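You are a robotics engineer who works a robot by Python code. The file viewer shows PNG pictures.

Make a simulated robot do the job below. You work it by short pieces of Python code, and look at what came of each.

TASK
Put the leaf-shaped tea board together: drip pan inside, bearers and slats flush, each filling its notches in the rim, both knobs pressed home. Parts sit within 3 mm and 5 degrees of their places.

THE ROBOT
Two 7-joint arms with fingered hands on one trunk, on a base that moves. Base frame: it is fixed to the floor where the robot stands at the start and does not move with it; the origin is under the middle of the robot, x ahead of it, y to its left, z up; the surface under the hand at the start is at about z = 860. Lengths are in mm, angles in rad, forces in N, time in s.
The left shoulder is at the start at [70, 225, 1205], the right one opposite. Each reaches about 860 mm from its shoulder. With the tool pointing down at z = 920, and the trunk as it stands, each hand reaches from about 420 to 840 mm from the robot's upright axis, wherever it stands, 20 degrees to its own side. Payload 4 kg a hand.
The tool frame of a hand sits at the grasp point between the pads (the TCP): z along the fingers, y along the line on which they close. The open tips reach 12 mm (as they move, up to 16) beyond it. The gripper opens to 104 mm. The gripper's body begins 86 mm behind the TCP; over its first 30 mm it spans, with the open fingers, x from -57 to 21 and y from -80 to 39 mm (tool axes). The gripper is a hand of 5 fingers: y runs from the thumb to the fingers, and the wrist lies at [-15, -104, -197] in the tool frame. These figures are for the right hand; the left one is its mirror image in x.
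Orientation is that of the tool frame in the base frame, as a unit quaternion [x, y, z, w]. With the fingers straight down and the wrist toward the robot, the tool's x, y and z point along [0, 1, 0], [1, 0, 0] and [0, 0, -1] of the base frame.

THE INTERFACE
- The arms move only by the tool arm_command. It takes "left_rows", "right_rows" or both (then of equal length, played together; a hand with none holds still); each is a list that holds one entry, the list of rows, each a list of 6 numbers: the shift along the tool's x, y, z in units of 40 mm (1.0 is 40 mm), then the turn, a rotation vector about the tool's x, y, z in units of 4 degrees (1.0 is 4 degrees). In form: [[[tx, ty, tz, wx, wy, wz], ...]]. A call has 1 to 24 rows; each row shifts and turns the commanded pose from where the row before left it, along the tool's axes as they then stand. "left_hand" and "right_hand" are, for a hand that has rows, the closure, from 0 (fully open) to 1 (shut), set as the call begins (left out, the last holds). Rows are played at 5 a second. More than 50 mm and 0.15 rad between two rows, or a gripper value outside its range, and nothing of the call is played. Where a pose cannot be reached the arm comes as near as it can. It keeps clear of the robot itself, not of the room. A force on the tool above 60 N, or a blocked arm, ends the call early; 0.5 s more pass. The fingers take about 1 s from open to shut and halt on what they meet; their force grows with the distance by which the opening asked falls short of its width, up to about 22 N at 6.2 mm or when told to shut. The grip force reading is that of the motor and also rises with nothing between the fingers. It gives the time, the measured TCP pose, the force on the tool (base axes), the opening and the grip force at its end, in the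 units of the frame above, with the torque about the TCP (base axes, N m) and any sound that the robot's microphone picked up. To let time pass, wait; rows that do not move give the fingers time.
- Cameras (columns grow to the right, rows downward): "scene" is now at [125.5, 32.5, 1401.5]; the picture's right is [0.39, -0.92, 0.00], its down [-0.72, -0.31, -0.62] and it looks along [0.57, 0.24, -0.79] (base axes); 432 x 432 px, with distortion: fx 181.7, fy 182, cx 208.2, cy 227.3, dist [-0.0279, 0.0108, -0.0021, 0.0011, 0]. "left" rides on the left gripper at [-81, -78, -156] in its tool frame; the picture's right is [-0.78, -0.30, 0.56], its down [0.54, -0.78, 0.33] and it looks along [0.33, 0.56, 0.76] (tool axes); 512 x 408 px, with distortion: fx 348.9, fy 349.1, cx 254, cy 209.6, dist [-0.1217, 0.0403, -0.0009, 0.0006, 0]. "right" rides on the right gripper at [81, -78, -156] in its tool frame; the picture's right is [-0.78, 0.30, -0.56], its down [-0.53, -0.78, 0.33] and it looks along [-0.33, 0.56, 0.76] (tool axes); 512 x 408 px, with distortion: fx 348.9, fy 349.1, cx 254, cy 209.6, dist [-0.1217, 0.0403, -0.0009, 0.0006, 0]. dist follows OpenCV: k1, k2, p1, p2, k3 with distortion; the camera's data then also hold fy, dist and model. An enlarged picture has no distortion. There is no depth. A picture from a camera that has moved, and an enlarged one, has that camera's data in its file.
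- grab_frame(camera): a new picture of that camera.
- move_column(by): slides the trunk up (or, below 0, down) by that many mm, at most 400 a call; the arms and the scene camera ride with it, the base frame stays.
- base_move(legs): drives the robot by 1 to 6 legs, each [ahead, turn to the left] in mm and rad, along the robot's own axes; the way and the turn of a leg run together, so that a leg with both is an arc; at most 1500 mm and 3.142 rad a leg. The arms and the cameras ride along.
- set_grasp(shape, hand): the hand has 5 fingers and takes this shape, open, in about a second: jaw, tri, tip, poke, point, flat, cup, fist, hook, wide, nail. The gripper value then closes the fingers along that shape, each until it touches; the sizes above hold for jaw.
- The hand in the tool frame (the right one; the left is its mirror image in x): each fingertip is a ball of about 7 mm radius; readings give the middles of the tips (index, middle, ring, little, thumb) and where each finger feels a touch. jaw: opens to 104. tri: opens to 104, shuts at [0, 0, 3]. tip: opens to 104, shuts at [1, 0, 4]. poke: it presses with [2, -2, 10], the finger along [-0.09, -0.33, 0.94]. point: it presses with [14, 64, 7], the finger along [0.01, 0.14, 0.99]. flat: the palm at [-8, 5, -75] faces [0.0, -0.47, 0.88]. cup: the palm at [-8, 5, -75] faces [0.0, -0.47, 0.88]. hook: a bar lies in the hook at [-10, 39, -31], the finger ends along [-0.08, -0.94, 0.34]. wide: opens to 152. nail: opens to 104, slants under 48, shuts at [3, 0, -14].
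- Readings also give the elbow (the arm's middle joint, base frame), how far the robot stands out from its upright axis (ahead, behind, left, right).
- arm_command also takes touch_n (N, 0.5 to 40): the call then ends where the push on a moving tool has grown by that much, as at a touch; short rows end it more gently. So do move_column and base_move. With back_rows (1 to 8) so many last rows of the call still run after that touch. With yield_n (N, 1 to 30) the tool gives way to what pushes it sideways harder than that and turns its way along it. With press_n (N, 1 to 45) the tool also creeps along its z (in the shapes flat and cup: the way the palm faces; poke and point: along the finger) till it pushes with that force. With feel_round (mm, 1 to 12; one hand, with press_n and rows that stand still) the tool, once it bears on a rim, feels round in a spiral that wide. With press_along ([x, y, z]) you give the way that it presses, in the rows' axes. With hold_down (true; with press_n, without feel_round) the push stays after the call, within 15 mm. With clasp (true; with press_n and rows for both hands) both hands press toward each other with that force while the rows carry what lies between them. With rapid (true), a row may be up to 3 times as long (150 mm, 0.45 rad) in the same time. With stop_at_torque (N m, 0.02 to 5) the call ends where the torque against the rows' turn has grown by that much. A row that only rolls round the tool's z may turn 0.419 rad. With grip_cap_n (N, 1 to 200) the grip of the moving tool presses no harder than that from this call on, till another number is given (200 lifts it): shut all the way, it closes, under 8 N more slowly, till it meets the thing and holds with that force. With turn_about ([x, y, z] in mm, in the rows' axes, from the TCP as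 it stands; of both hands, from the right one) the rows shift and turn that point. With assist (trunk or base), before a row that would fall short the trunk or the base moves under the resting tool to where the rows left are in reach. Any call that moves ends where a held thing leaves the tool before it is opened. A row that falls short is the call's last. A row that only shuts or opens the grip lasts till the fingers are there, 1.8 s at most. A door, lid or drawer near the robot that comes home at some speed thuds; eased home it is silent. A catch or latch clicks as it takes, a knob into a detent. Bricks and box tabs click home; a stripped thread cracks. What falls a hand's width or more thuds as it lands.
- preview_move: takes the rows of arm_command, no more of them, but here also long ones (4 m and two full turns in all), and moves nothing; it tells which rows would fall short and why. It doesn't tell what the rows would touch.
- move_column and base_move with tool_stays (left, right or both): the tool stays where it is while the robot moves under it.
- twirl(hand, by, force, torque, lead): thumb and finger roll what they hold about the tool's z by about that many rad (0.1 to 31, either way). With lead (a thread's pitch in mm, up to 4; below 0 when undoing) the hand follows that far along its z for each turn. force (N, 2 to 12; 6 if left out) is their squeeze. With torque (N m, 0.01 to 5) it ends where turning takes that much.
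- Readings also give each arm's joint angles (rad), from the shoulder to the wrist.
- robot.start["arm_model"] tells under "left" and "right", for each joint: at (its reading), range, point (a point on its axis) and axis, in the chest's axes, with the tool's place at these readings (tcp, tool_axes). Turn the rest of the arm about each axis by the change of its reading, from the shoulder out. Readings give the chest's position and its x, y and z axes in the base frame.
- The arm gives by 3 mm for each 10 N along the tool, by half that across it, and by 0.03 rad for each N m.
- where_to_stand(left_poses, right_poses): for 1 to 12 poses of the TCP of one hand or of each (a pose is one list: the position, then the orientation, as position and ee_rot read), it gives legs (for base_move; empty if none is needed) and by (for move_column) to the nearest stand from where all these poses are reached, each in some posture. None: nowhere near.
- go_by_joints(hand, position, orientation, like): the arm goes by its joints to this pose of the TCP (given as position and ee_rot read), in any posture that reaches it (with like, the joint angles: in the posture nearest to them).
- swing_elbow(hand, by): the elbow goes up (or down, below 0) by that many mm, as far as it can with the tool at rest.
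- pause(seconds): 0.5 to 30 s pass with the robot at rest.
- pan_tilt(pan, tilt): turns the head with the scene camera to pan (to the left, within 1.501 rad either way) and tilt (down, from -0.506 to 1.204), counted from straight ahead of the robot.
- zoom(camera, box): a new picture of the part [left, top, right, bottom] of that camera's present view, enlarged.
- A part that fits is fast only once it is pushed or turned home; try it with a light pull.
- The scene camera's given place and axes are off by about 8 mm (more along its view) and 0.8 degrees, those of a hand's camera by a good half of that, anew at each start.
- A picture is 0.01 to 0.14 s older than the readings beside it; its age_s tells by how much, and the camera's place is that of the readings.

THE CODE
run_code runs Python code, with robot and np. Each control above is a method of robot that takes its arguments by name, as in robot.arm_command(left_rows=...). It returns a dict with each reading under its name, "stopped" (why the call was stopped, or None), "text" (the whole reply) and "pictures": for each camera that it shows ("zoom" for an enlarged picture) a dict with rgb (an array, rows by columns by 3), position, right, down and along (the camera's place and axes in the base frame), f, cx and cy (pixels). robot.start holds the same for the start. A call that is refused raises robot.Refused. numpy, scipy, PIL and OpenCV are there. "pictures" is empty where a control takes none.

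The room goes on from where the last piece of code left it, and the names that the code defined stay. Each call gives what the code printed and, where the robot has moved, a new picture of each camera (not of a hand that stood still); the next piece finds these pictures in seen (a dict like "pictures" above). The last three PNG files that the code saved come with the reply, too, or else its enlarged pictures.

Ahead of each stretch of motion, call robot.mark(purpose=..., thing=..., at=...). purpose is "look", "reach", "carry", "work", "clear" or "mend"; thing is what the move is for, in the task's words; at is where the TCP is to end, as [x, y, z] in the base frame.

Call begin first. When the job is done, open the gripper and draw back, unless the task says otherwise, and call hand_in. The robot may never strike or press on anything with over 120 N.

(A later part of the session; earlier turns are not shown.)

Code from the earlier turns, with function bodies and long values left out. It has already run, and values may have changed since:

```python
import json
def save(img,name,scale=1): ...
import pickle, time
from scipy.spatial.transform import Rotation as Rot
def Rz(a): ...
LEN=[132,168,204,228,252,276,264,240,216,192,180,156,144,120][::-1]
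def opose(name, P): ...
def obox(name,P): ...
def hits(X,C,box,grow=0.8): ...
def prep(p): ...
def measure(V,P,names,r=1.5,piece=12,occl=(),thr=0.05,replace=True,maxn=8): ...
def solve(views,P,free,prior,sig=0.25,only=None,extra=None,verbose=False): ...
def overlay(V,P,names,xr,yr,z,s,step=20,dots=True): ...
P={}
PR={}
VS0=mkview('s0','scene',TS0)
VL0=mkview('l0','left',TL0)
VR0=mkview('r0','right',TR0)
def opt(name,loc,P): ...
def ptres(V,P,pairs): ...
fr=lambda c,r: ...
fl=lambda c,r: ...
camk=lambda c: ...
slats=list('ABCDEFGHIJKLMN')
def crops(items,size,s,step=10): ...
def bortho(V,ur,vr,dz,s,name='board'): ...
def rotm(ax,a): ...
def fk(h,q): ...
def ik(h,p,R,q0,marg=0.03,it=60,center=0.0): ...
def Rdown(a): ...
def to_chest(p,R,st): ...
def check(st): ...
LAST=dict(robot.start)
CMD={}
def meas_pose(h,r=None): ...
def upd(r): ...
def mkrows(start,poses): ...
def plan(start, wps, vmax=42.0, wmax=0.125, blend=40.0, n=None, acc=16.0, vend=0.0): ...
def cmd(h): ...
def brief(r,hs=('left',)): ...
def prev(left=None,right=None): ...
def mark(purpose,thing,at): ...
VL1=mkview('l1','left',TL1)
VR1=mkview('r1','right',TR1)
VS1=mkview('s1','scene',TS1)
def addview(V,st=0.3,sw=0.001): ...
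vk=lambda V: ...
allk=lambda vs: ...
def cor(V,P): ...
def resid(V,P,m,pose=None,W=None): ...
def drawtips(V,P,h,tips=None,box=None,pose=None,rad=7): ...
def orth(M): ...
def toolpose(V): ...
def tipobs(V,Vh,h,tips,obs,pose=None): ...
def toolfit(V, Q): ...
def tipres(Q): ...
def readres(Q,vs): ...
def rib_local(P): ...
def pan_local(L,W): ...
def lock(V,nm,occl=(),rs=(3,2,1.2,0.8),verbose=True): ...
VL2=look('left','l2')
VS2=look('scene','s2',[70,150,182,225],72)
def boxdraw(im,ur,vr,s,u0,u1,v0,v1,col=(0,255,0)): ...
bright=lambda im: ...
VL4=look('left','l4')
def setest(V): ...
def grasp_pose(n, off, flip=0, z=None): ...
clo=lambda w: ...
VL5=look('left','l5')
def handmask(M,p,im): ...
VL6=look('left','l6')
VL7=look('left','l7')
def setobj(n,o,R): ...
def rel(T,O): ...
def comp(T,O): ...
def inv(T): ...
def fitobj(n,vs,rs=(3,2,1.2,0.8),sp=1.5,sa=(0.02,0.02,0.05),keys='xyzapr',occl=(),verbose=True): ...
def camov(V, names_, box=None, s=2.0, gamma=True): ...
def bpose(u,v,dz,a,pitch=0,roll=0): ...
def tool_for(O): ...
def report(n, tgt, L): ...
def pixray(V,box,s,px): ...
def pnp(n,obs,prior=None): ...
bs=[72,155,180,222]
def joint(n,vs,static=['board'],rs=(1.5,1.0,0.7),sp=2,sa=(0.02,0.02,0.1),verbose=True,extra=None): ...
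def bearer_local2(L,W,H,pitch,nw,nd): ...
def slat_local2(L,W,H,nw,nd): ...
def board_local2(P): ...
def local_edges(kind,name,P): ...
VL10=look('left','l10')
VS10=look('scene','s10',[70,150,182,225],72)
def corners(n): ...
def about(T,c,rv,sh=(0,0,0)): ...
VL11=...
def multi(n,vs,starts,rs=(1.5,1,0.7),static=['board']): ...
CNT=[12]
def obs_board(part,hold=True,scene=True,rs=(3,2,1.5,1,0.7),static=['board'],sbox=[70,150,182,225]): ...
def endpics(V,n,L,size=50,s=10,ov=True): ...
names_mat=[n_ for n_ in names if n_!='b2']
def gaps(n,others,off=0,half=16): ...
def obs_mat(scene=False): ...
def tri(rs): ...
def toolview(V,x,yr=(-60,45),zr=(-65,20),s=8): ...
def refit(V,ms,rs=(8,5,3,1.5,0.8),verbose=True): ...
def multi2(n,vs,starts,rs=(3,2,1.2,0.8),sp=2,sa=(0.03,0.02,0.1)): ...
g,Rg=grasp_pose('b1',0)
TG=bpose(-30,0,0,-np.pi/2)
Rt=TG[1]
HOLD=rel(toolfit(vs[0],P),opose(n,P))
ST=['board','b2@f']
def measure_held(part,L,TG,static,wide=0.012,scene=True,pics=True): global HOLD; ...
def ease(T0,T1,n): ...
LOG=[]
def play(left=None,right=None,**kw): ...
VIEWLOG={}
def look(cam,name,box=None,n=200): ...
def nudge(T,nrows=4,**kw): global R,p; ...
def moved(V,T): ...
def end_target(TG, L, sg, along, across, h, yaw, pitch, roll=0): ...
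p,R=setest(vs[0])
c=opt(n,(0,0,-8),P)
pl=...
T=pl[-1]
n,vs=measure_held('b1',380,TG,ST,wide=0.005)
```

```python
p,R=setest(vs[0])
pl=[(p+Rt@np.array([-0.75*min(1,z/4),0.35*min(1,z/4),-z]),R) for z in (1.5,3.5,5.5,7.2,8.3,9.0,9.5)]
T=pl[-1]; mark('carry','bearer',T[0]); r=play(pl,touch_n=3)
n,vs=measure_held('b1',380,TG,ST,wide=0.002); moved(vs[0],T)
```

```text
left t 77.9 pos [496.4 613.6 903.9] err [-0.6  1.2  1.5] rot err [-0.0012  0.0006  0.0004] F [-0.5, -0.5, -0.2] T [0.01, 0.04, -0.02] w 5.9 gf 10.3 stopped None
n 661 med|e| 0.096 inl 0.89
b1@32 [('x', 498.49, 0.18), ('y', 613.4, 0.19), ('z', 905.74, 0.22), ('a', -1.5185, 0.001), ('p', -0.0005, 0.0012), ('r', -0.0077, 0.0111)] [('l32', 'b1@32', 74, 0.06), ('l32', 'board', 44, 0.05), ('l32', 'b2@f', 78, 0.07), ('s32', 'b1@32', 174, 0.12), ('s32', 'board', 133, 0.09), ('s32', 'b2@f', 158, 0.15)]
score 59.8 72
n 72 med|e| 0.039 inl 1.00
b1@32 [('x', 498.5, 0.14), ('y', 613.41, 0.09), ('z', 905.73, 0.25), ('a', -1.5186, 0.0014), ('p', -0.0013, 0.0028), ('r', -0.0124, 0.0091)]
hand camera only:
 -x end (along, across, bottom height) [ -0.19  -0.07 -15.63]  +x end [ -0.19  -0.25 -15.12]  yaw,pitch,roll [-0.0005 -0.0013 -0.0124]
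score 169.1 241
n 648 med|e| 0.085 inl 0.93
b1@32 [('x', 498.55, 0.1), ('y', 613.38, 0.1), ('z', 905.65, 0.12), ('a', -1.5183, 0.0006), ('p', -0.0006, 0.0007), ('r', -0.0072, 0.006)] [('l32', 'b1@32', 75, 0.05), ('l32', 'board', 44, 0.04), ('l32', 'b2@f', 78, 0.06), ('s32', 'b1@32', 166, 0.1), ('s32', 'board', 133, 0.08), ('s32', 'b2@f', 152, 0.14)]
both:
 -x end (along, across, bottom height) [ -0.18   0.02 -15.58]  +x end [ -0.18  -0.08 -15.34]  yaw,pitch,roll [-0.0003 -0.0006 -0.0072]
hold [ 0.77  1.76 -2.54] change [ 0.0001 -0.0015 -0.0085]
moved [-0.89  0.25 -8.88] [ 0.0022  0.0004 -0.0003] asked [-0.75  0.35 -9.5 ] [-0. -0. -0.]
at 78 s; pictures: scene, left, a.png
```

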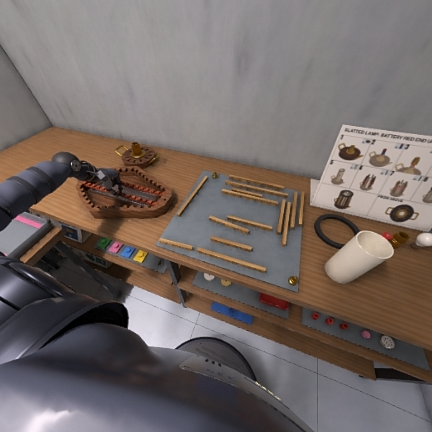

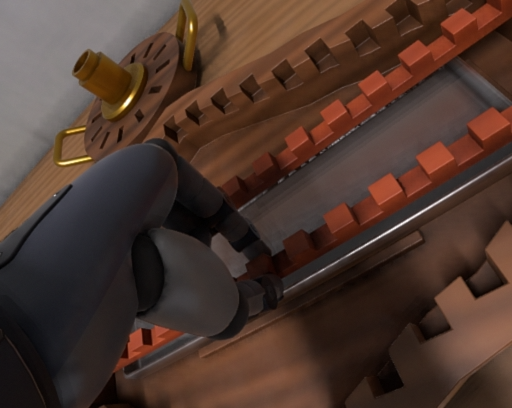

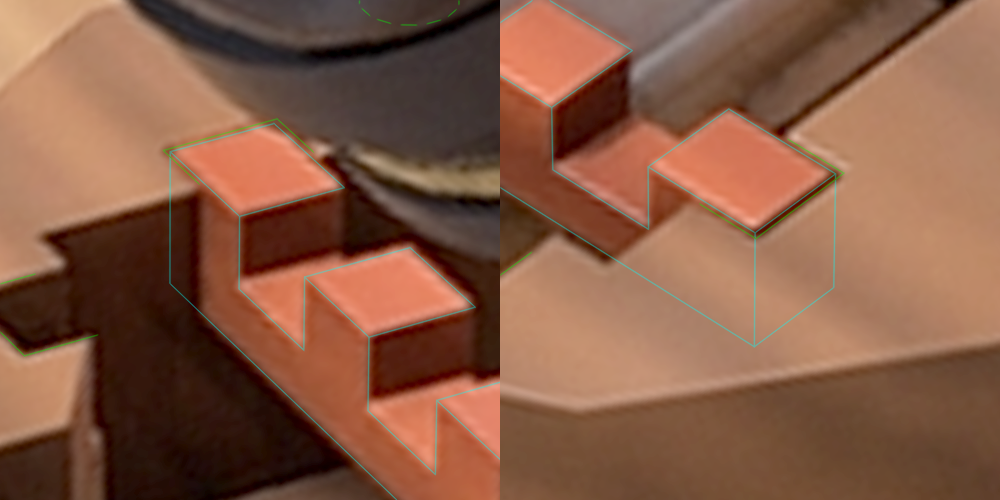

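```python
import re
def readcmd(h='left',N=14,seed=0):
    rng=np.random.default_rng(seed); p0,R0=meas_pose(h); A=[];B=[]
    for k in range(N):
        d=rng.uniform(-1,1,3)*[130,130,90]+[0,-60,-90]
        t=robot.preview_move(**{h+'_rows':[[list(map(float,d/40))+[0,0,0]]]})['text']
        if 'every row is in reach' not in t: continue
        X=np.array(json.loads(re.search(r'base frame\): (\[\[.*?\]\])',t).group(1)))
        A.append(d);B.append(X)
    A=np.array(A);B=np.array(B); Ac=A-A.mean(0); Bc=B-B.mean(0)
    Hh=sum(Bc[:,j].T@Ac for j in range(5)); R=orth(Hh)
    res=Bc-(Ac@R.T)[:,None]
    tips=np.array(LAST[h+'_fingertips']); pp=(B.mean(0)-(A.mean(0)+tips)@R.T)
    print('n',len(A),'rms',round(float(res.std()),2),'spread',np.round(pp.std(0),2))
    return pp.mean(0),R
t0=time.time(); C=readcmd(); print(time.time()-t0)
T=toolfit(vs[0],P); print(C[0],T[0]-C[0],Rot.from_matrix(T[1]@C[1].T).as_rotvec())
C2=readcmd(seed=1); print(C2[0]-C[0],Rot.from_matrix(C2[1]@C[1].T).as_rotvec())
# errors of the logged moves against the commanded pose
Ct=((C[0]+C2[0])/2,orth(C[1]+C2[1])); hist=[]
for k in range(len(LOG),-1,-1):
    if k in VIEWLOG:
        T=toolfit(VIEWLOG[k],P); hist.append((k,T[0]-Ct[0],Rot.from_matrix(T[1]@Ct[1].T).as_rotvec(),VIEWLOG[k]['q']))
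    if k>0: Ct=comp(Ct,rel(LOG[k-1]['poses'][-1],LOG[k-1]['c0']))
for k,a,b,q in hist[::-1]:
    _,_,pts,axs=fk('left',np.array(q)); tcp=fk('left',np.array(q))[0]
    J=np.concatenate([np.cross(axs,tcp-pts).T,axs.T*300]); e=np.linalg.pinv(J)@np.concatenate([a,b*300])
    print(k,np.round(a,2),np.round(b,4),np.round(e*1000,1),np.round(np.array(LOG[k-1]['q1'])-LOG[k-1]['q0'],3) if k else '')
save(camov(vs[1],[],bs,6),'a.png')
```

```text
n 14 rms 0.28 spread [0.48 0.26 0.33]
2.9628677368164062
[495.79629433 613.06754091 902.17250454] [ 1.10855984 -0.51621695  0.87799724] [ 0.00088348 -0.00499683  0.00284996]
n 14 rms 0.27 spread [0.44 0.38 0.33]
[ 0.15467492 -0.0659688   0.03338718] [-0.00045885 -0.00041428 -0.0002619 ]
0 [0.83 0.23 0.53] [ 0.0027 -0.      0.006 ] [ 7.7  0.7 -7.3  1.8 -9.8  0.4 12.4] 
1 [ 1.   -0.37  1.08] [-0.0023 -0.0017  0.0049] [ 6.9 -0.3 -4.   0.6 -3.4 -1.1  8.4] [-0.003 -0.002  0.002  0.     0.006 -0.002 -0.012]
2 [-0.16 -0.36  0.31] [ 0.0012  0.0014 -0.0028] [ 0.5  0.9 -0.4  1.2  0.6 -1.8 -1.8] [ 0.047 -0.005 -0.035  0.    -0.027 -0.007  0.   ]
3 [0.41 0.22 1.  ] [-0.0003  0.0006  0.0021] [ 6.7 -0.2 -3.1 -1.  -2.3 -3.8  2.9] [ 0.035 -0.013 -0.026 -0.005 -0.028 -0.004  0.025]
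4 [ 1.41 -0.28  0.7 ] [-0.0006  0.001  -0.0044] [ 26.3  -5.6 -16.   -5.8  -1.2 -10.   -8.6] [-0.1    0.027  0.052  0.029  0.006  0.039  0.045]
5 [ 1.12 -0.62  0.24] [ 0.0006 -0.0026  0.0032] [ 5.7 -1.1 -4.9  2.4 -7.2  1.9  8.9] [-0.024 -0.004  0.014  0.002  0.001  0.014  0.007]
6 [ 1.03 -0.48  0.86] [ 0.0011 -0.0048  0.003 ] [-2.7  0.9  2.   4.2 -5.1  5.1  8.8] [ 0.021 -0.021 -0.022 -0.014 -0.01   0.007 -0.012]
at 78 s; pictures: scene, a.png
```

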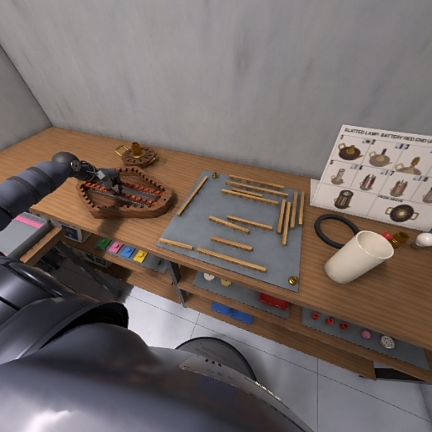

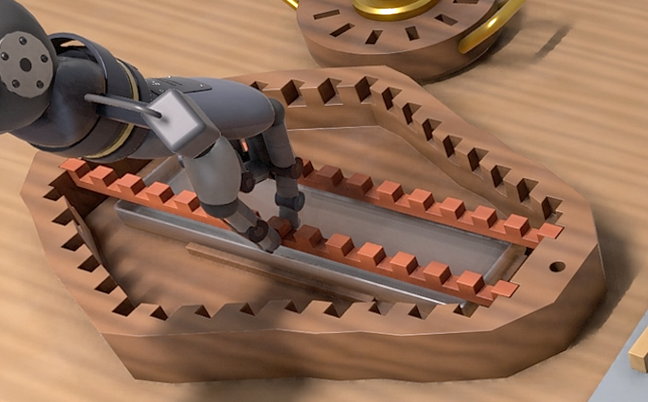

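```python
CMD['left']=((C[0]+C2[0])/2,orth(C[1]+C2[1]))
BIAS=np.array([0.7,-0.2,0.6])
def sync(h='left'):
    a=readcmd(h,N=24); CMD[h]=a; return a
def est(V): return toolfit(V,P)
def corr(V,T):
    # command that moves the tool from where V shows it to T
    A=est(V); c=cmd(V['cam']); return c[0]+(T[0]-A[0]),T[1]@A[1].T@c[1]
setobj('b1@f',*opose(n,P)); ST=['board','b2@f','b1@f']
names_mat=[m for m in names_mat if m!='b1']
SLOT={m:LEN.index(int(P[m+'.L'])) for m in slats}; print(SLOT)
p,R=cmd('left')
mark('clear','bearer',p+[0,0,35])
r=play([(p,R)],lh=clo(24))
r=play(plan(cmd('left'),[(p+[0,0,35],R)],acc=12))
r=upd(robot.set_grasp(shape='tri',hand='left'))
top=P['matz']+P['H']
def goto_slat(m,w=20,hover=14,via=None,dy=0,off=0,zt=950,go=True):
    global g,Rg
    g,Rg=grasp_pose(m,off); g=g+dy*Rg[:,1]
    p,R=cmd('left'); t=np.array([g[0],g[1],top+hover])-BIAS
    d=t-p; d[2]=0; u=d/np.linalg.norm(d)
    wps=[(np.array([p[0],p[1],zt])+u*25,R)]+(via or [])+[(np.array([t[0],t[1],zt-12])-u*12,Rg),(t,Rg)]
    pl=plan(cmd('left'),wps,blend=30,vmax=45,wmax=0.14,acc=18)
    txt=robot.preview_move(left_rows=[mkrows(cmd('left'),pl if len(pl)<=24 else [pl[int(round(i))] for i in np.linspace(0,len(pl)-1,24)])])['text']
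    print(len(pl),'rows;',txt[:300] if 'every row' not in txt else 'in reach')
    if 'every row' not in txt or not go: return None
    mark('reach','slat',[g[0],g[1],top-1])
    r=play(pl,lh=clo(w))
    V=obs_mat(); refit([V],[m]); g,Rg=grasp_pose(m,off); g=g+dy*Rg[:,1]
    A=est(V); print('off grasp (tool axes)',np.round(Rg.T@(A[0]-g),2),np.round(Rot.from_matrix(A[1]@Rg.T).as_rotvec(),4),'vs cmd',np.round(A[0]-cmd('left')[0],2),gaps(m,names_mat,off))
    return V
V=goto_slat('L')
save(camov(V,names_mat,[60,40,512,408],1.8),'a.png')
```

```text
{'A': 9, 'B': 8, 'C': 13, 'D': 6, 'E': 3, 'F': 5, 'G': 11, 'H': 4, 'I': 7, 'J': 12, 'K': 2, 'L': 1, 'M': 10, 'N': 0}
left t 79.6 pos [496.3 613.6 903.6] err [0.4 0.6 1.4] rot err [-0.0006 -0.0021  0.0036] F [-0.2, 0.1, -0.2] T [0.01, -0.03, 0.0] w 25.7 gf 0.1 stopped None
left t 80.8 pos [496.6 612.7 937.7] err [ 0.7 -0.3  0.5] rot err [-0.0006 -0.0021  0.0036] F [0.0, 0.8, -0.1] T [-0.02, -0.01, 0.02] w 25.7 gf 0.0 stopped None
15 rows; in reach
left t 85.6 pos [466.4 105.8 896.3] err [ 0.9 -0.2 -1. ] rot err [0.     0.     0.0011] F [0.2, -0.4, 0.3] T [-0.01, 0.02, -0.01] w 19.4 gf 0.1 stopped None
n 181 med|e| 0.108 inl 0.95
l33 [ 1.000e-03 -4.000e-04  5.000e-04 -1.168e+00 -2.485e-01  3.757e-01] [-0.5 -0.7 -0.   0.3 -0.5  0.5]
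L score 25.1/30 moved [0.31 0.05] -0.0004
off grasp (tool axes) [ -0.26  -0.33 -12.35] [ 0.0006 -0.001   0.0025] vs cmd [ 0.47 -0.79 -1.05] []
at 86 s; pictures: scene, left, a.png
```

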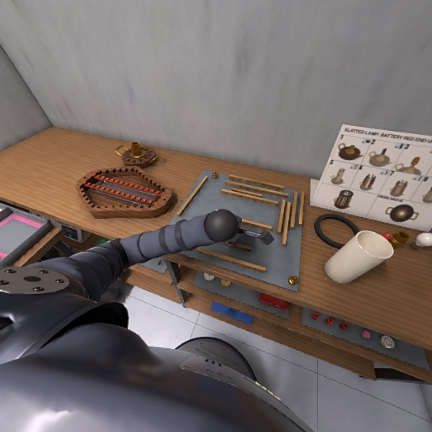

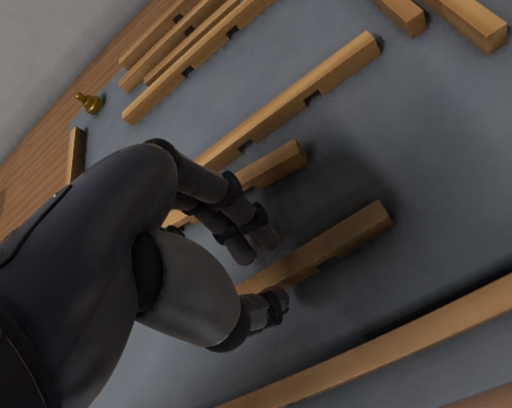

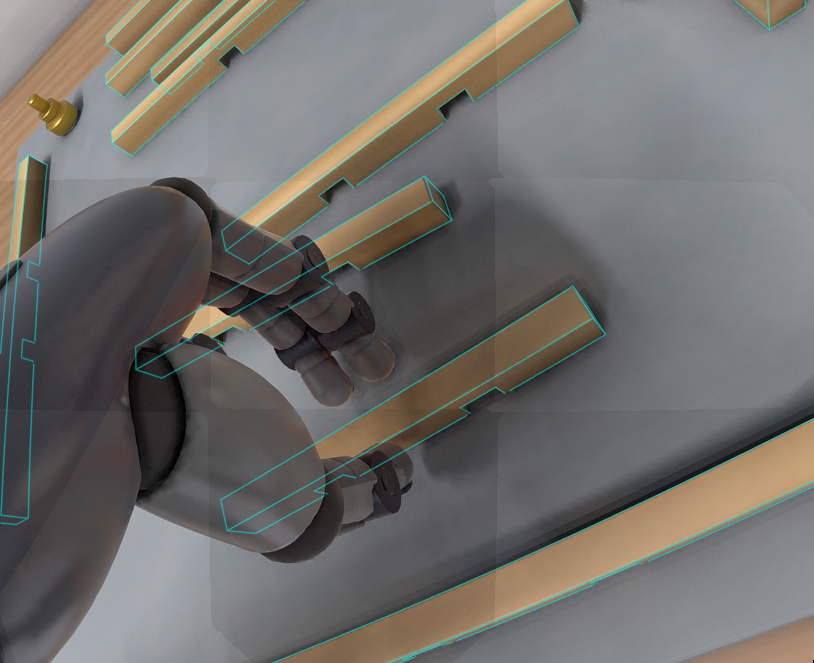

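```python
def grip_slat(m,V,dz=-0.5,cap=10,look_=True,w=None):
    global HOLD
    t=g.copy(); t[2]=top+dz
    T=corr(V,(t,Rg)) if V is not None else (t-BIAS*[1,1,0],Rg)
    T=(T[0]-[0,0,0.6],T[1])
    r=play(plan(cmd('left'),[T],vmax=5,acc=4),touch_n=4,lh=None if w is None else clo(w))
    if r['stopped']: sync(); return None
    r=play([T]*2,lh=1.0,grip_cap_n=cap); print(re.search(r'left_fingertips.*\n(left_touch.*)?',r['text']).group(0))
    i=CNT[0];CNT[0]+=1
    V=look('left','l%d'%i); lock(V,[x for x in names_mat if x!=m],occl=names_mat,verbose=False)
    n=m+'@%d'%i; setobj(n,*opose(m,P)); multi2(n,[V],[(a,0,0,0) for a in (-0.03,0,0.03)])
    HOLD=rel(est(V),opose(n,P)); showhold()
    return V,n
NOM=rel((np.zeros(3),Rdown(np.pi/2)),(np.zeros(3),np.eye(3)))[1]
def showhold(): print('hold',np.round(HOLD[0],2),'yaw,pitch,roll',np.round(Rot.from_matrix(NOM.T@HOLD[1]).as_euler('ZYX'),4))
V,n=grip_slat('L',V)
save(camov(V,[n],[170,150,450,370],3),'a.png')
```

```text
left t 86.7 pos [466.1 107.6 884. ] err [0.3 1.3 0.1] rot err [-0.0008 -0.0025  0.0035] F [0.8, 0.2, -0.2] T [0.0, 0.01, -0.01] w 19.4 gf 0.0 stopped None
left t 88.2 pos [466.1 107.7 884.1] err [0.3 1.4 0.2] rot err [-0.0008 -0.0025  0.0035] F [0.0, 0.3, -0.2] T [0.0, 0.01, -0.02] w 8.1 gf 10.4 stopped None
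left_fingertips: [[-8.8, 10.5, 3.8], [8.9, 10.8, 3.1], [25.2, -6.4, -61.4], [36.3, -7.0, -67.8], [0.2, -12.1, 2.9]]
left_touch: [[-9.1, 5.5, 4.3], [9.0, 6.1, 3.9], -, -, [-0.5, -5.5, 3.5]]
score 26.7 30
n 30 med|e| 0.043 inl 1.00
L@34 [('x', 466.13, 0.48), ('y', 105.45, 0.21), ('z', 885.34, 1.0), ('a', -1.4771, 0.0085), ('p', 0.0102, 0.0166), ('r', -0.0068, 0.0118)]
hold [-1.19 -0.27 -1.44] yaw,pitch,roll [ 0.0023  0.0109 -0.0082]
at 88 s; pictures: scene, left, a.png
```

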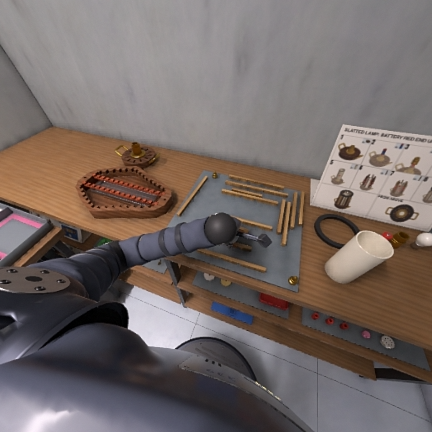

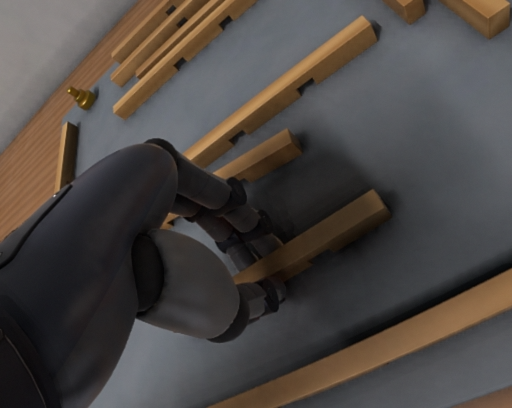

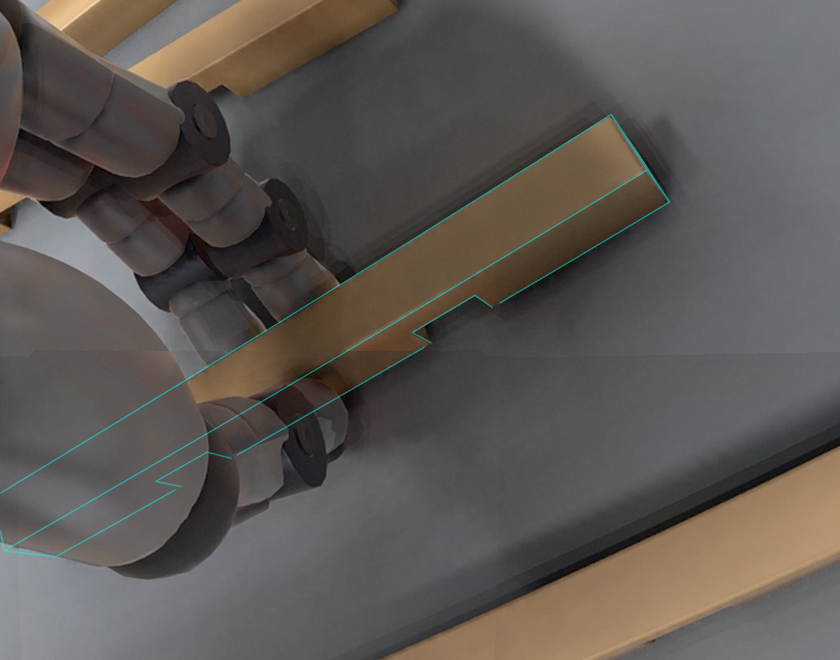

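```python
def hold_on_mat(m,V,n):
    global HOLD
    o,R_=opose(n,P); a=P[n+'.a']; best=None
    for da in (-0.03,0,0.03):
        setobj(n,opose(m,P)[0],Rz(P[m+'.a']+da)); fitobj(n,[V],rs=(3,2,1.2,0.7),keys='xyar',sa=(0.03,0,0.05),verbose=False)
        e=np.concatenate([resid(V,P,q) for q in V['meas'] if q['name']==n]); sc=float(np.exp(-(e/0.2)**2).sum())
        if best is None or sc>best[0]: best=(sc,len(e),opose(n,P))
    setobj(n,*best[2]); HOLD=rel(est(V),opose(n,P)); print('score %.1f/%d'%best[:2],end=' '); showhold()
hold_on_mat('L',V,n)
def slot(m,dv=0.15): return bpose(0,(SLOT[m]-6.5)*26+dv,0,0)
def carry_slat(m,h=4.5,pitch=0.0,zt=952,go=True,via=None):
    global TG,Rt
    TG=slot(m); Rt=TG[1]; L=P[m+'.L']
    T=tool_for(comp(TG,(np.array([0,0,P['H']+h]),Rot.from_euler('Y',pitch).as_matrix()))); T=(T[0]-BIAS,T[1])
    p,R=cmd('left'); d=T[0]-p; d[2]=0; u=d/np.linalg.norm(d)
    wps=[(np.array([p[0],p[1],zt-14]),R),(np.array([p[0],p[1],zt])+u*25,R)]+(via or [])+[(np.array([T[0][0],T[0][1],zt])-u*10,T[1]),T]
    pl=plan(cmd('left'),wps,blend=25,vmax=42,wmax=0.135,acc=12)
    txt=robot.preview_move(left_rows=[mkrows(cmd('left'),pl if len(pl)<=24 else [pl[int(round(i))] for i in np.linspace(0,len(pl)-1,24)])])['text']
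    print(len(pl),'rows;',txt[:400] if 'every row' not in txt else 'in reach')
    if 'every row' not in txt or not go: return None
    mark('carry','slat',tool_for(comp(TG,(np.array([0,0,8.]),np.eye(3))))[0])
    r=play(pl); print(re.search(r'left_fingertips.*\n(left_touch.*)?',r['text']).group(0),LAST['left_joint angles'])
    if m in names_mat: names_mat.remove(m)
    return r
r=carry_slat('L')
n,vs=measure_held('L',144,TG,ST,wide=0.008); showhold()
save(camov(vs[0],[n]+ST,[100,60,512,408],2.4),'b.png'); save(camov(vs[1],[n],bs,9),'c.png')
```

```text
score 25.9/30 hold [-1.14  0.37 -0.02] yaw,pitch,roll [-0.0014  0.0007 -0.0108]
18 rows; in reach
left t 92.2 pos [534.1 471.5 924.4] err [-0.  -0.4 -0.6] rot err [ 0.0033 -0.0015  0.0039] F [0.9, 0.5, -0.4] T [-0.01, 0.02, 0.02] w 8.2 gf 10.4 stopped None
left_fingertips: [[-8.8, 10.5, 3.8], [8.9, 10.8, 3.1], [24.5, -5.0, -65.0], [37.2, -5.4, -71.3], [0.2, -12.1, 2.9]]
left_touch: [[-9.3, 7.0, 3.2], [9.1, 5.4, 4.3], -, -, [0.1, -6.1, 3.6]] [0.977, 0.976, -0.976, 1.56, 0.644, -1.948, 1.96]
n 722 med|e| 0.189 inl 0.85
L@35 [('x', 537.36, 0.3), ('y', 472.66, 0.34), ('z', 925.33, 0.43), ('a', 0.0494, 0.0042), ('p', -0.0161, 0.0058), ('r', -0.0143, 0.0149)] [('l35', 'L@35', 30, 0.1), ('l35', 'board', 76, 0.26), ('l35', 'b2@f', 172, 0.17), ('l35', 'b1@f', 107, 0.19), ('s35', 'L@35', 65, 0.15), ('s35', 'board', 76, 0.16), ('s35', 'b2@f', 82, 0.31), ('s35', 'b1@f', 114, 0.18)]
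score 23.8 30
n 29 med|e| 0.055 inl 0.97
L@35 [('x', 537.39, 0.24), ('y', 473.18, 0.5), ('z', 924.52, 1.01), ('a', 0.0513, 0.0091), ('p', -0.0067, 0.017), ('r', -0.0147, 0.0128)]
hand camera only:
 -x end (along, across, bottom height) [1.58 0.85 2.94]  +x end [1.57 0.65 3.9 ]  yaw,pitch,roll [-0.0014 -0.0067 -0.0147]
score 56.4 94
n 703 med|e| 0.170 inl 0.88
L@35 [('x', 537.49, 0.19), ('y', 472.81, 0.21), ('z', 925.24, 0.27), ('a', 0.0485, 0.0026), ('p', -0.0177, 0.0036), ('r', -0.0126, 0.0086)] [('l35', 'L@35', 30, 0.1), ('l35', 'board', 77, 0.22), ('l35', 'b2@f', 171, 0.17), ('l35', 'b1@f', 106, 0.16), ('s35', 'L@35', 64, 0.12), ('s35', 'board', 71, 0.16), ('s35', 'b2@f', 74, 0.26), ('s35', 'b1@f', 110, 0.18)]
both:
 -x end (along, across, bottom height) [1.84 0.71 2.86]  +x end [1.82 0.11 5.41]  yaw,pitch,roll [-0.0042 -0.0177 -0.0126]
hold [-1.52  0.26 -0.66] change [-0.0065 -0.0154 -0.0172]
hold [-1.52  0.26 -0.66] yaw,pitch,roll [-0.0077 -0.0148 -0.028 ]
at 92 s; pictures: scene, left, a.png, b.png, c.png
```

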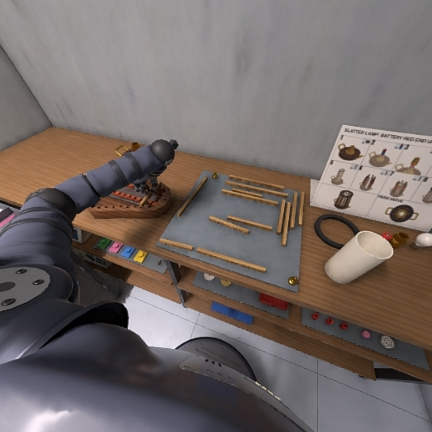

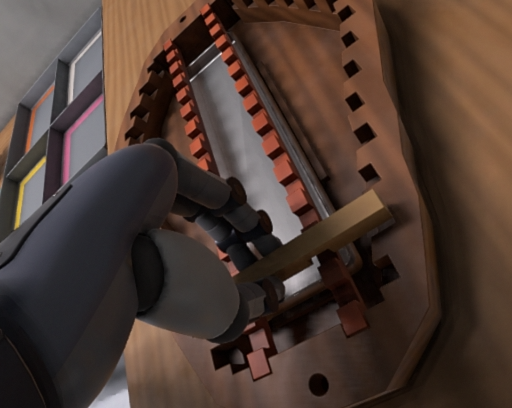

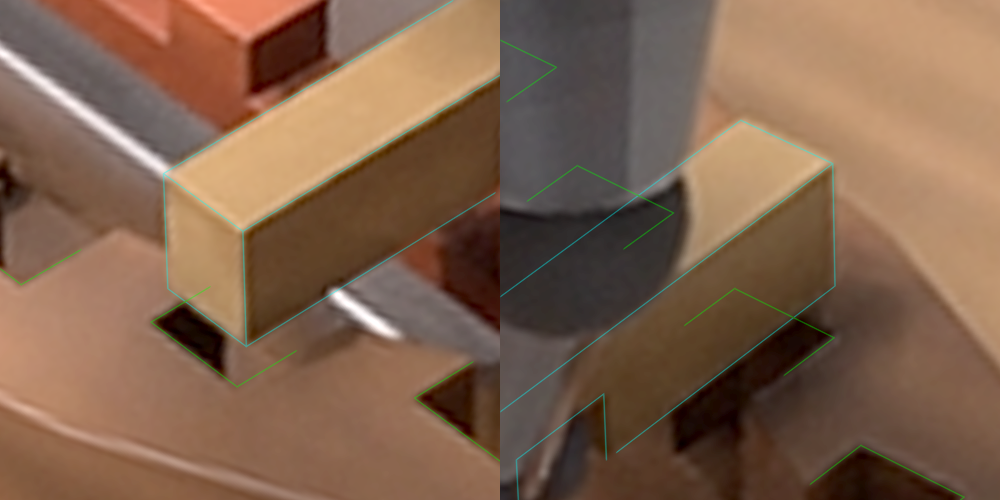

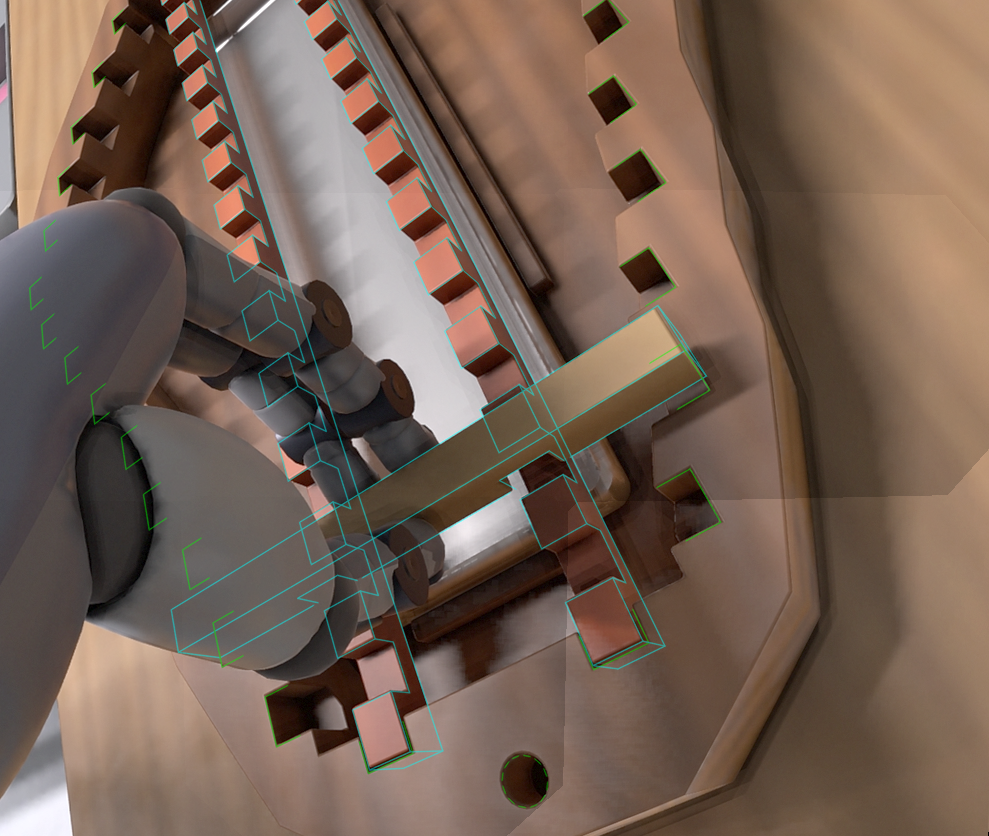

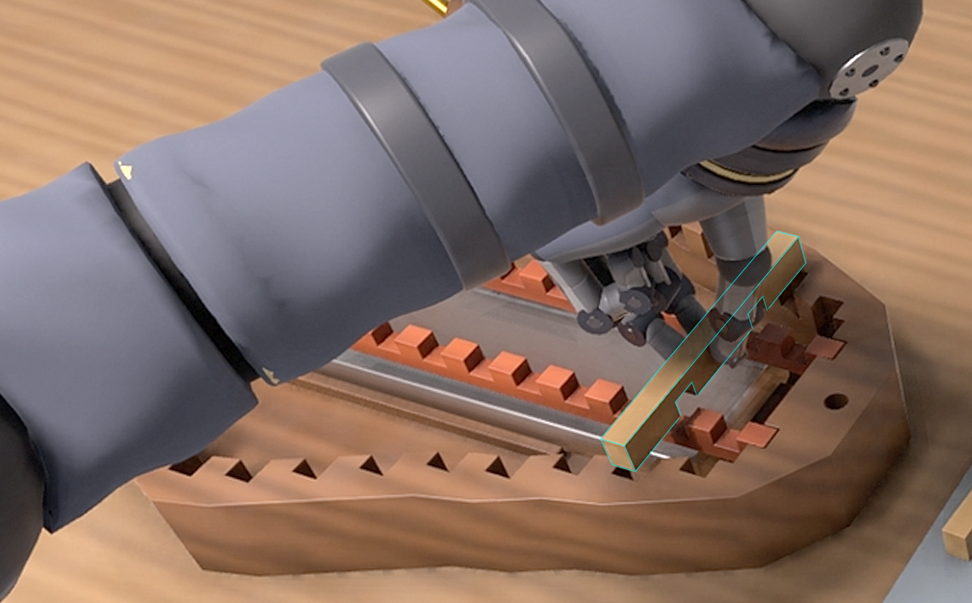

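```python
static_mat=list('ABCDEFGHIJMN')
BAV=[VS0,VL0,VR0,VS1,VL1,VR1,VL2,VL4,VL5,VL6,VL7,VL10,VL11,VS2,VS10]+[VIEWLOG[k] for k in sorted(VIEWLOG) if k in (0,3,6)]+[V for k,V in VIEWLOG.items() if V['name'] in ('l33','l34')]+vs
print([V['name'] for V in BAV])
for c in ('scene','left','right'): P.setdefault(c+'.ps',0.)
def remeasure(V,r=0.8):
    i=int(V['name'][1:]); have={m['name'].split('@')[0] for m in V['meas']}
    nm=[m for m in static_mat if m in have]
    if 'board' in have: nm+=['board']
    if i>=24 and 'board' in have: nm+=['b2@f']
    if i>=33 and 'board' in have: nm+=['b1@f']
    if i<2: nm+=[] 
    V['meas']=[]
    measure(V,P,nm,r=r,piece=8 if 'board' in nm else 12)
    for m in V['meas']: m['ps']=P[V['cam']+'.ps']
hold_meas={V['name']:[m for m in V['meas'] if m['name']==n] for V in vs}
for V in BAV:
    if V['cam']=='left' and 'mask' not in V and int(V['name'][1:])>=5: V['mask']=handmask
    remeasure(V)
free=[m+'.'+k for m in static_mat for k in 'xya']+['board.x','board.y','board.z','board.a','matz','nw','cl','bnl','bsp','hr','hy','W','H','tipz','scene.ps','left.ps','right.ps']+[b+'.'+k for b in ('b1@f','b2@f') for k in 'xyzar']+camk('scene')+camk('left')+camk('right')+allk(BAV)
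t0=time.time()
sd=solve(BAV,P,free,PR,sig=0.15,verbose=True,extra=lambda Q:np.concatenate([tipres(Q),readres(Q,BAV)]))
print(time.time()-t0)
print({k:(round(P[k],4),round(float(sd[k]),4)) for k in ['board.x','board.y','board.z','board.a','matz','nw','cl','bnl','bsp','hr','hy','W','H','tipz','scene.ps','left.ps','right.ps']})
for c in ('scene','left','right'): print(c,[round(P[k],4) for k in camk(c)],[round(float(sd[k]),4) for k in camk(c)])
for V in BAV: print(V['name'],np.round([P[k] for k in vk(V)],4),np.round(readres(P,[V]),1),[(m['name'],round(float(np.median(np.abs(resid(V,P,m)))),2)) for m in V['meas'] if m['name'] in ST])
report('b1@f',bpose(-30,0,0,-np.pi/2),380);report('b2@f',bpose(30,0,0,-np.pi/2),380)
save(camov(vs[0],ST,[100,0,512,408],2.4),'b.png')
```

```text
['s0', 'l0', 'r0', 's1', 'l1', 'r1', 'l2', 'l4', 'l5', 'l6', 'l7', 'l10', 'l11', 's2', 's10', 'l26', 'l29', 'l32', 'l33', 'l34', 'l35', 's35']
n 4563 med|e| 0.076 inl 0.95
7.002168416976929
{'board.x': (527.4016, 0.3171), 'board.y': (614.7375, 0.2721), 'board.z': (905.4138, 0.8424), 'board.a': (0.054, 0.0006), 'matz': (868.2675, 0.8513), 'nw': (12.8751, 0.0422), 'cl': (1.5148, 0.073), 'bnl': (380.8873, 0.1743), 'bsp': (60.0821, 0.1582), 'hr': (5.1023, 0.0388), 'hy': (205.012, 0.0748), 'W': (11.843, 0.021), 'H': (15.4046, 0.0288), 'tipz': (0.486, 0.8893), 'scene.ps': (-0.0005, 0.001), 'left.ps': (-0.0014, 0.0009), 'right.ps': (-0.0017, 0.0016)}
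scene [-0.0016, -0.0068, -0.0084, -6.2572, -1.047, -3.3562] [0.0006, 0.0006, 0.0007, 0.4098, 0.6173, 0.9384]
left [0.0025, 0.0033, -0.0005, -3.6163, 2.2018, -1.2191] [0.0006, 0.0006, 0.0006, 0.5215, 0.3741, 0.6783]
right [0.0012, -0.0086, 0.0056, 2.3568, 1.6203, 4.6807] [0.0013, 0.0012, 0.0011, 0.6184, 0.5082, 0.954]
s0 [-0.0001 -0.0001  0.0001  0.0966  0.0526 -0.0499] [] [('board', 0.07)]
l0 [-8.0000e-04  1.9000e-03 -4.0000e-04  1.2149e+00  1.0462e+00  2.1760e-01] [-0.   0.2 -1.   0.1  0.2  0.1] [('board', 0.07)]
r0 [-7.000e-04  1.300e-03 -5.000e-04  4.161e-01 -8.224e-01 -8.489e-01] [-0.1 -0.3 -1.4  0.3 -0.1 -0.1] []
s1 [ 0.     -0.0001  0.0001  0.0498 -0.0234 -0.0359] [] [('board', 0.07)]
l1 [ 1.800e-03  3.000e-04 -4.000e-04 -4.990e-02 -4.067e-01  1.465e-01] [-0.3 -0.7 -0.1  0.2  0.1 -0.2] []
r1 [-0.000e+00 -2.000e-04  0.000e+00  3.640e-02  8.854e-01 -3.995e-01] [1.1 0.1 0.2 0.6 0.1 0.1] []
l2 [-7.000e-04  6.000e-04 -3.000e-04 -4.663e-01  4.987e-01 -2.430e-02] [ 1.1 -0.5  0.7  0.4  0.   0.3] [('board', 0.05)]
l4 [-6.000e-04 -5.000e-04  1.100e-03 -3.911e-01  2.675e-01 -5.041e-01] [-0.5  1.4  0.4  0.3 -0.9  1. ] [('board', 0.08)]
l5 [-0.000e+00  1.000e-03  4.000e-04 -1.040e-01 -6.707e-01  2.442e-01] [-0.6  0.1 -0.3  1.   0.   0.2] []
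l6 [ 6.0000e-04  1.0000e-03  7.0000e-04 -2.0110e-01 -7.4000e-03  1.0158e+00] [-0.8 -1.7 -0.5  0.6  0.1  0.1] []
l7 [ 0.0009  0.001  -0.0002 -0.1755  0.0048 -0.1282] [-0.5  0.1 -0.6  0.9  0.8  1.2] []
l10 [ 1.2000e-03  6.0000e-04  3.0000e-04 -1.2322e+00 -3.1640e-01 -2.3930e-01] [ 0.5  0.3 -0.4  1.  -0.3  0.7] [('board', 0.03)]
l11 [ 1.700e-03  1.300e-03  4.000e-04 -9.250e-01  1.882e-01  2.740e-01] [-0.2 -0.2 -0.2  0.4 -0.   1.5] [('board', 0.02)]
s2 [ 0.0001  0.     -0.0002 -0.0234  0.0212  0.0008] [] [('board', 0.07)]
s10 [-0.      0.     -0.0001 -0.0317 -0.0288  0.0278] [] [('board', 0.08)]
l26 [ 1.000e-03 -6.000e-04 -2.200e-03 -9.476e-01  1.105e-01  1.706e-01] [ 0.5  0.1 -0.   0.1  0.3  1. ] [('board', 0.04), ('b2@f', 0.06)]
l29 [ 9.000e-04 -5.000e-04 -4.000e-04 -1.213e-01  1.990e-02 -5.947e-01] [-1.1  0.1  0.6  0.2 -0.4  0.2] [('board', 0.05), ('b2@f', 0.05)]
l32 [-2.000e-04  2.100e-03  1.400e-03  2.718e-01 -9.790e-01  6.390e-01] [-0.5 -1.  -1.5  0.8 -1.  -0.4] [('board', 0.05), ('b2@f', 0.05)]
l33 [ 8.000e-04  6.000e-04  8.000e-04 -9.738e-01 -1.757e-01  2.753e-01] [-0.8 -1.1 -0.2  0.  -0.1  0.3] []
l34 [ 1.8000e-03  1.8000e-03 -5.0000e-04  1.3890e-01 -3.0710e-01 -1.0662e+00] [-0.1 -1.7 -0.5  0.1  0.3 -0.6] []
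l35 [ 0.0004 -0.0003  0.0004 -0.0044 -0.0456 -0.2027] [ 1.   1.   0.2  0.2 -0.1 -0.4] [('board', 0.1), ('b2@f', 0.16), ('b1@f', 0.14)]
s35 [-1.000e-04  1.000e-04  0.000e+00 -1.002e-01 -2.300e-02  5.250e-02] [] [('board', 0.11), ('b2@f', 0.26), ('b1@f', 0.12)]
 -x end (along, across, bottom height) [  0.03  -0.15 -15.51]  +x end [  0.03  -0.31 -15.27]  yaw,pitch,roll [-0.0004 -0.0006  0.0112]
 -x end (along, across, bottom height) [ -0.51  -0.45 -15.39]  +x end [ -0.51  -0.38 -15.23]  yaw,pitch,roll [ 0.0002 -0.0004  0.0054]
at 92 s; pictures: b.png
```

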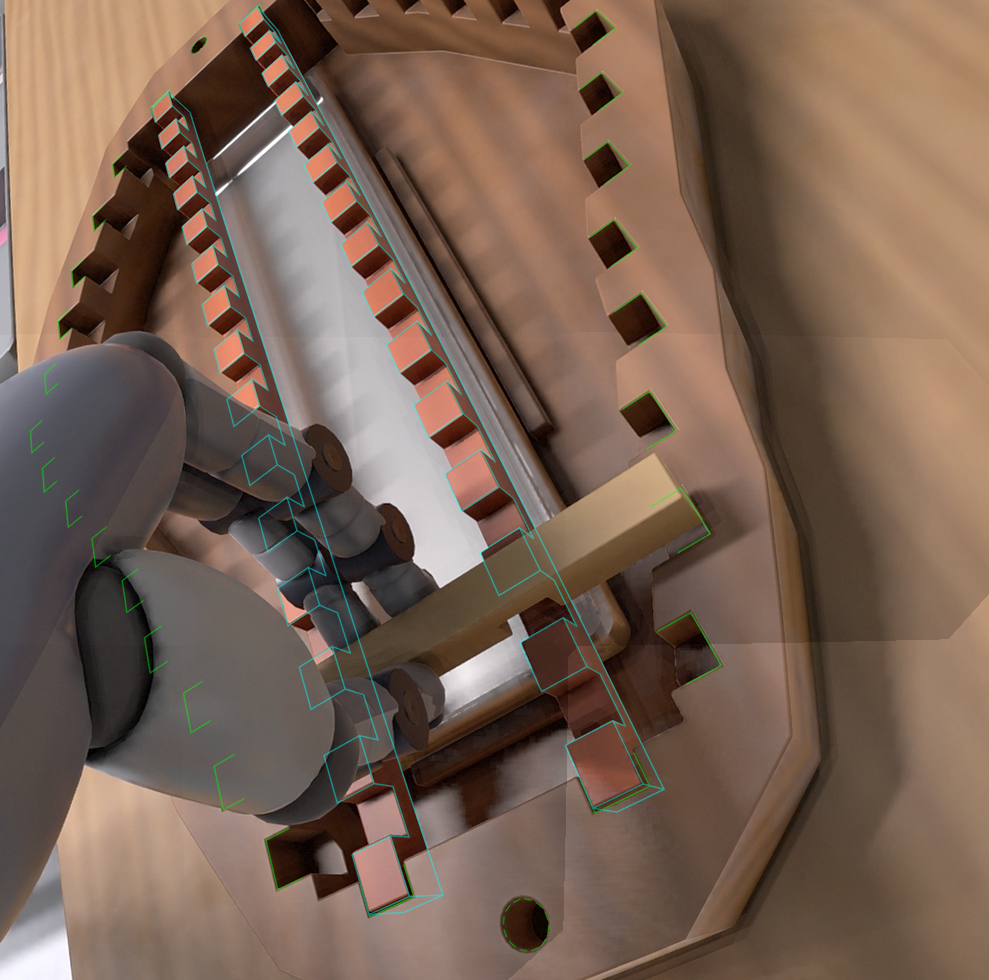

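```python
_measure0=measure
def measure(V,P,names,**kw):
    _measure0(V,P,names,**kw)
    for m in V['meas']:
        if m['name'] in names: m['ps']=P.get(V['cam']+'.ps',0)
top=P['matz']+P['H']; P['BH']=P['H']
BA=P['board.a']
for m in ('K',):
    P[m+'.x']-=0.6
TG=slot('L'); Rt=TG[1]
setobj(n,*comp(est(vs[0]),HOLD))
multi(n,vs,[(a,b,0) for a in (-0.006,0.006) for b in (-0.01,0.01)],static=ST); report(n,TG,144)
HOLD=rel(est(vs[0]),opose(n,P)); showhold(); print(est(vs[0])[0]-cmd('left')[0])
def endpics2(vs,n,L,size=36,s=9):
    return np.concatenate([endpics(V,n,L,size,s) for V in vs],1)
save(endpics2(vs,n,144),'a.png')
```

```text
score 58.2 94
n 694 med|e| 0.135 inl 0.91
L@35 [('x', 536.48, 0.17), ('y', 472.7, 0.19), ('z', 925.0, 0.25), ('a', 0.0494, 0.0025), ('p', -0.0181, 0.0036), ('r', -0.0121, 0.0085)] [('l35', 'L@35', 29, 0.07), ('l35', 'board', 79, 0.12), ('l35', 'b2@f', 167, 0.16), ('l35', 'b1@f', 105, 0.14), ('s35', 'L@35', 63, 0.11), ('s35', 'board', 72, 0.1), ('s35', 'b2@f', 70, 0.28), ('s35', 'b1@f', 109, 0.11)]
 -x end (along, across, bottom height) [1.69 0.67 2.89]  +x end [1.66 0.01 5.48]  yaw,pitch,roll [-0.0046 -0.0181 -0.0121]
hold [-1.61  0.35 -0.29] yaw,pitch,roll [-0.0076 -0.0154 -0.0263]
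[ 0.73536122  0.36551067 -0.28231041]
at 92 s; pictures: a.png
```

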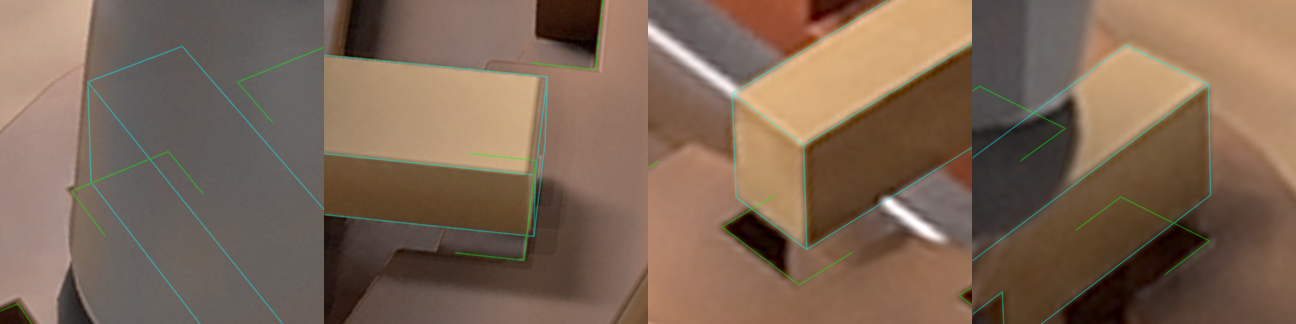

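```python
def enter(n,vs,h,pitch=None,along=0,across=0,yaw=0,clear=1.2,touch=3):
    # shift into line above the rim, then sink till the mean underside height is h
    global p,R,T
    A=est(vs[0]); O=opose(n,P); L=P[n.split('@')[0]+'.L']
    d,Rr=rel(TG,O); y0,p0,r0=Rot.from_matrix(Rr).as_euler('ZYX'); h0=d[2]-P['H']
    if pitch is None: pitch=p0*0.6
    def tp(hh):
        Rn=Rot.from_euler('ZYX',[yaw,pitch,0]).as_matrix()
        return corr(vs[0],tool_for(comp(TG,(np.array([along,across,hh])-Rn@np.array([0,0,-P['H']]),Rn))))
    h1=min(h0,clear+abs(pitch)*L/2)
    pl=ease(cmd('left'),tp(h1),3)
    k=int(np.ceil((h1-h)/1.8)); pl+=[tp(h1+(h-h1)*(j+1)/k) for j in range(k)]
    p,R=A; T=tool_for(comp(TG,(np.array([along,across,h+P['H']]),Rot.from_euler('ZYX',[yaw,pitch,0]).as_matrix())))
    r=play(pl,touch_n=touch)
    if r['stopped']: sync()
    return r
def held(m,wide=0.005):
    global HOLD,n,vs
    H0=HOLD; i=CNT[0];CNT[0]+=1
    VL=look('left','l%d'%i); VS=look('scene','s%d'%i,SBOX,72); vs=[VL,VS]
    for V in vs: lock(V,ST,verbose=False)
    n=m+'@%d'%i; O=comp(est(VL),HOLD); L=P[m+'.L']; base=dict(P); best=None; c=est(VL)[0]
    for dy,dp in [(0,0),(wide,0),(-wide,0),(0,2.5*wide),(0,-2.5*wide),(0,6*wide),(0,-6*wide)]:
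        P.update(base); Q=Rot.from_rotvec(O[1]@np.array([0,dp,dy])).as_matrix(); setobj(n,c+Q@(O[0]-c),Q@O[1])
        fitobj(n,vs,rs=(2,1.2,0.7),verbose=False)
        e=np.concatenate([resid(V,P,q) for V in vs for q in V['meas'] if q['name']==n]); sc=float(np.exp(-(e/0.2)**2).sum())
        if best is None or sc>best[0]: best=(sc,len(e),opose(n,P))
    setobj(n,*best[2]); sd=joint(n,vs,static=ST,rs=(0.7,),verbose=False)
    print(n,'score %.0f/%d'%best[:2],[(V['name'],len(q['I']),round(float(np.median(np.abs(resid(V,P,q)))),2)) for V in vs for q in V['meas'] if q['name']==n],'sd yaw %.4f pitch %.4f'%(sd[n+'.a'],sd[n+'.p']))
    e=report(n,TG,L); HOLD=rel(est(VL),opose(n,P))
    print(' hold change',np.round(HOLD[0]-H0[0],2),np.round(Rot.from_matrix(H0[1].T@HOLD[1]).as_euler('ZYX'),4),'tool-cmd',np.round(est(VL)[0]-cmd('left')[0],2),np.round(Rot.from_matrix(est(VL)[1]@cmd('left')[1].T).as_rotvec(),4))
    save(np.concatenate([endpics(VL,n,L,36,9)[:,324:],endpics(VS,n,L,36,9)],1),'a.png')
    return e
SBOX=[70,150,182,225]
r=enter(n,vs,-2.5); e=held('L'); moved(vs[0],T)
```

```text
left t 93.8 pos [532.3 470.4 919.9] err [-0.3 -0.9  1.6] rot err [-0.0008  0.0009 -0.0008] F [1.1, -0.1, 0.8] T [0.01, 0.05, -0.04] w 8.1 gf 9.9 stopped None
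L@36 score 63/92 [('l36', 28, 0.09), ('s36', 63, 0.07)] sd yaw 0.0022 pitch 0.0031
 -x end (along, across, bottom height) [-1.01 -2.18  0.89]  +x end [-1.09  0.63 -2.71]  yaw,pitch,roll [ 0.0195  0.025  -0.0338]
 hold change [ 0.27  0.16 -0.51] [ 0.0251  0.0328 -0.0274] tool-cmd [ 0.51 -0.04  0.79] [-0.0028  0.0007 -0.0023]
moved [-1.81 -0.93 -5.61] [ 0.006   0.01   -0.0007] asked [-1.4  -0.54 -6.67] [0.0122 0.0072 0.0047]
at 94 s; pictures: scene, left, a.png
```

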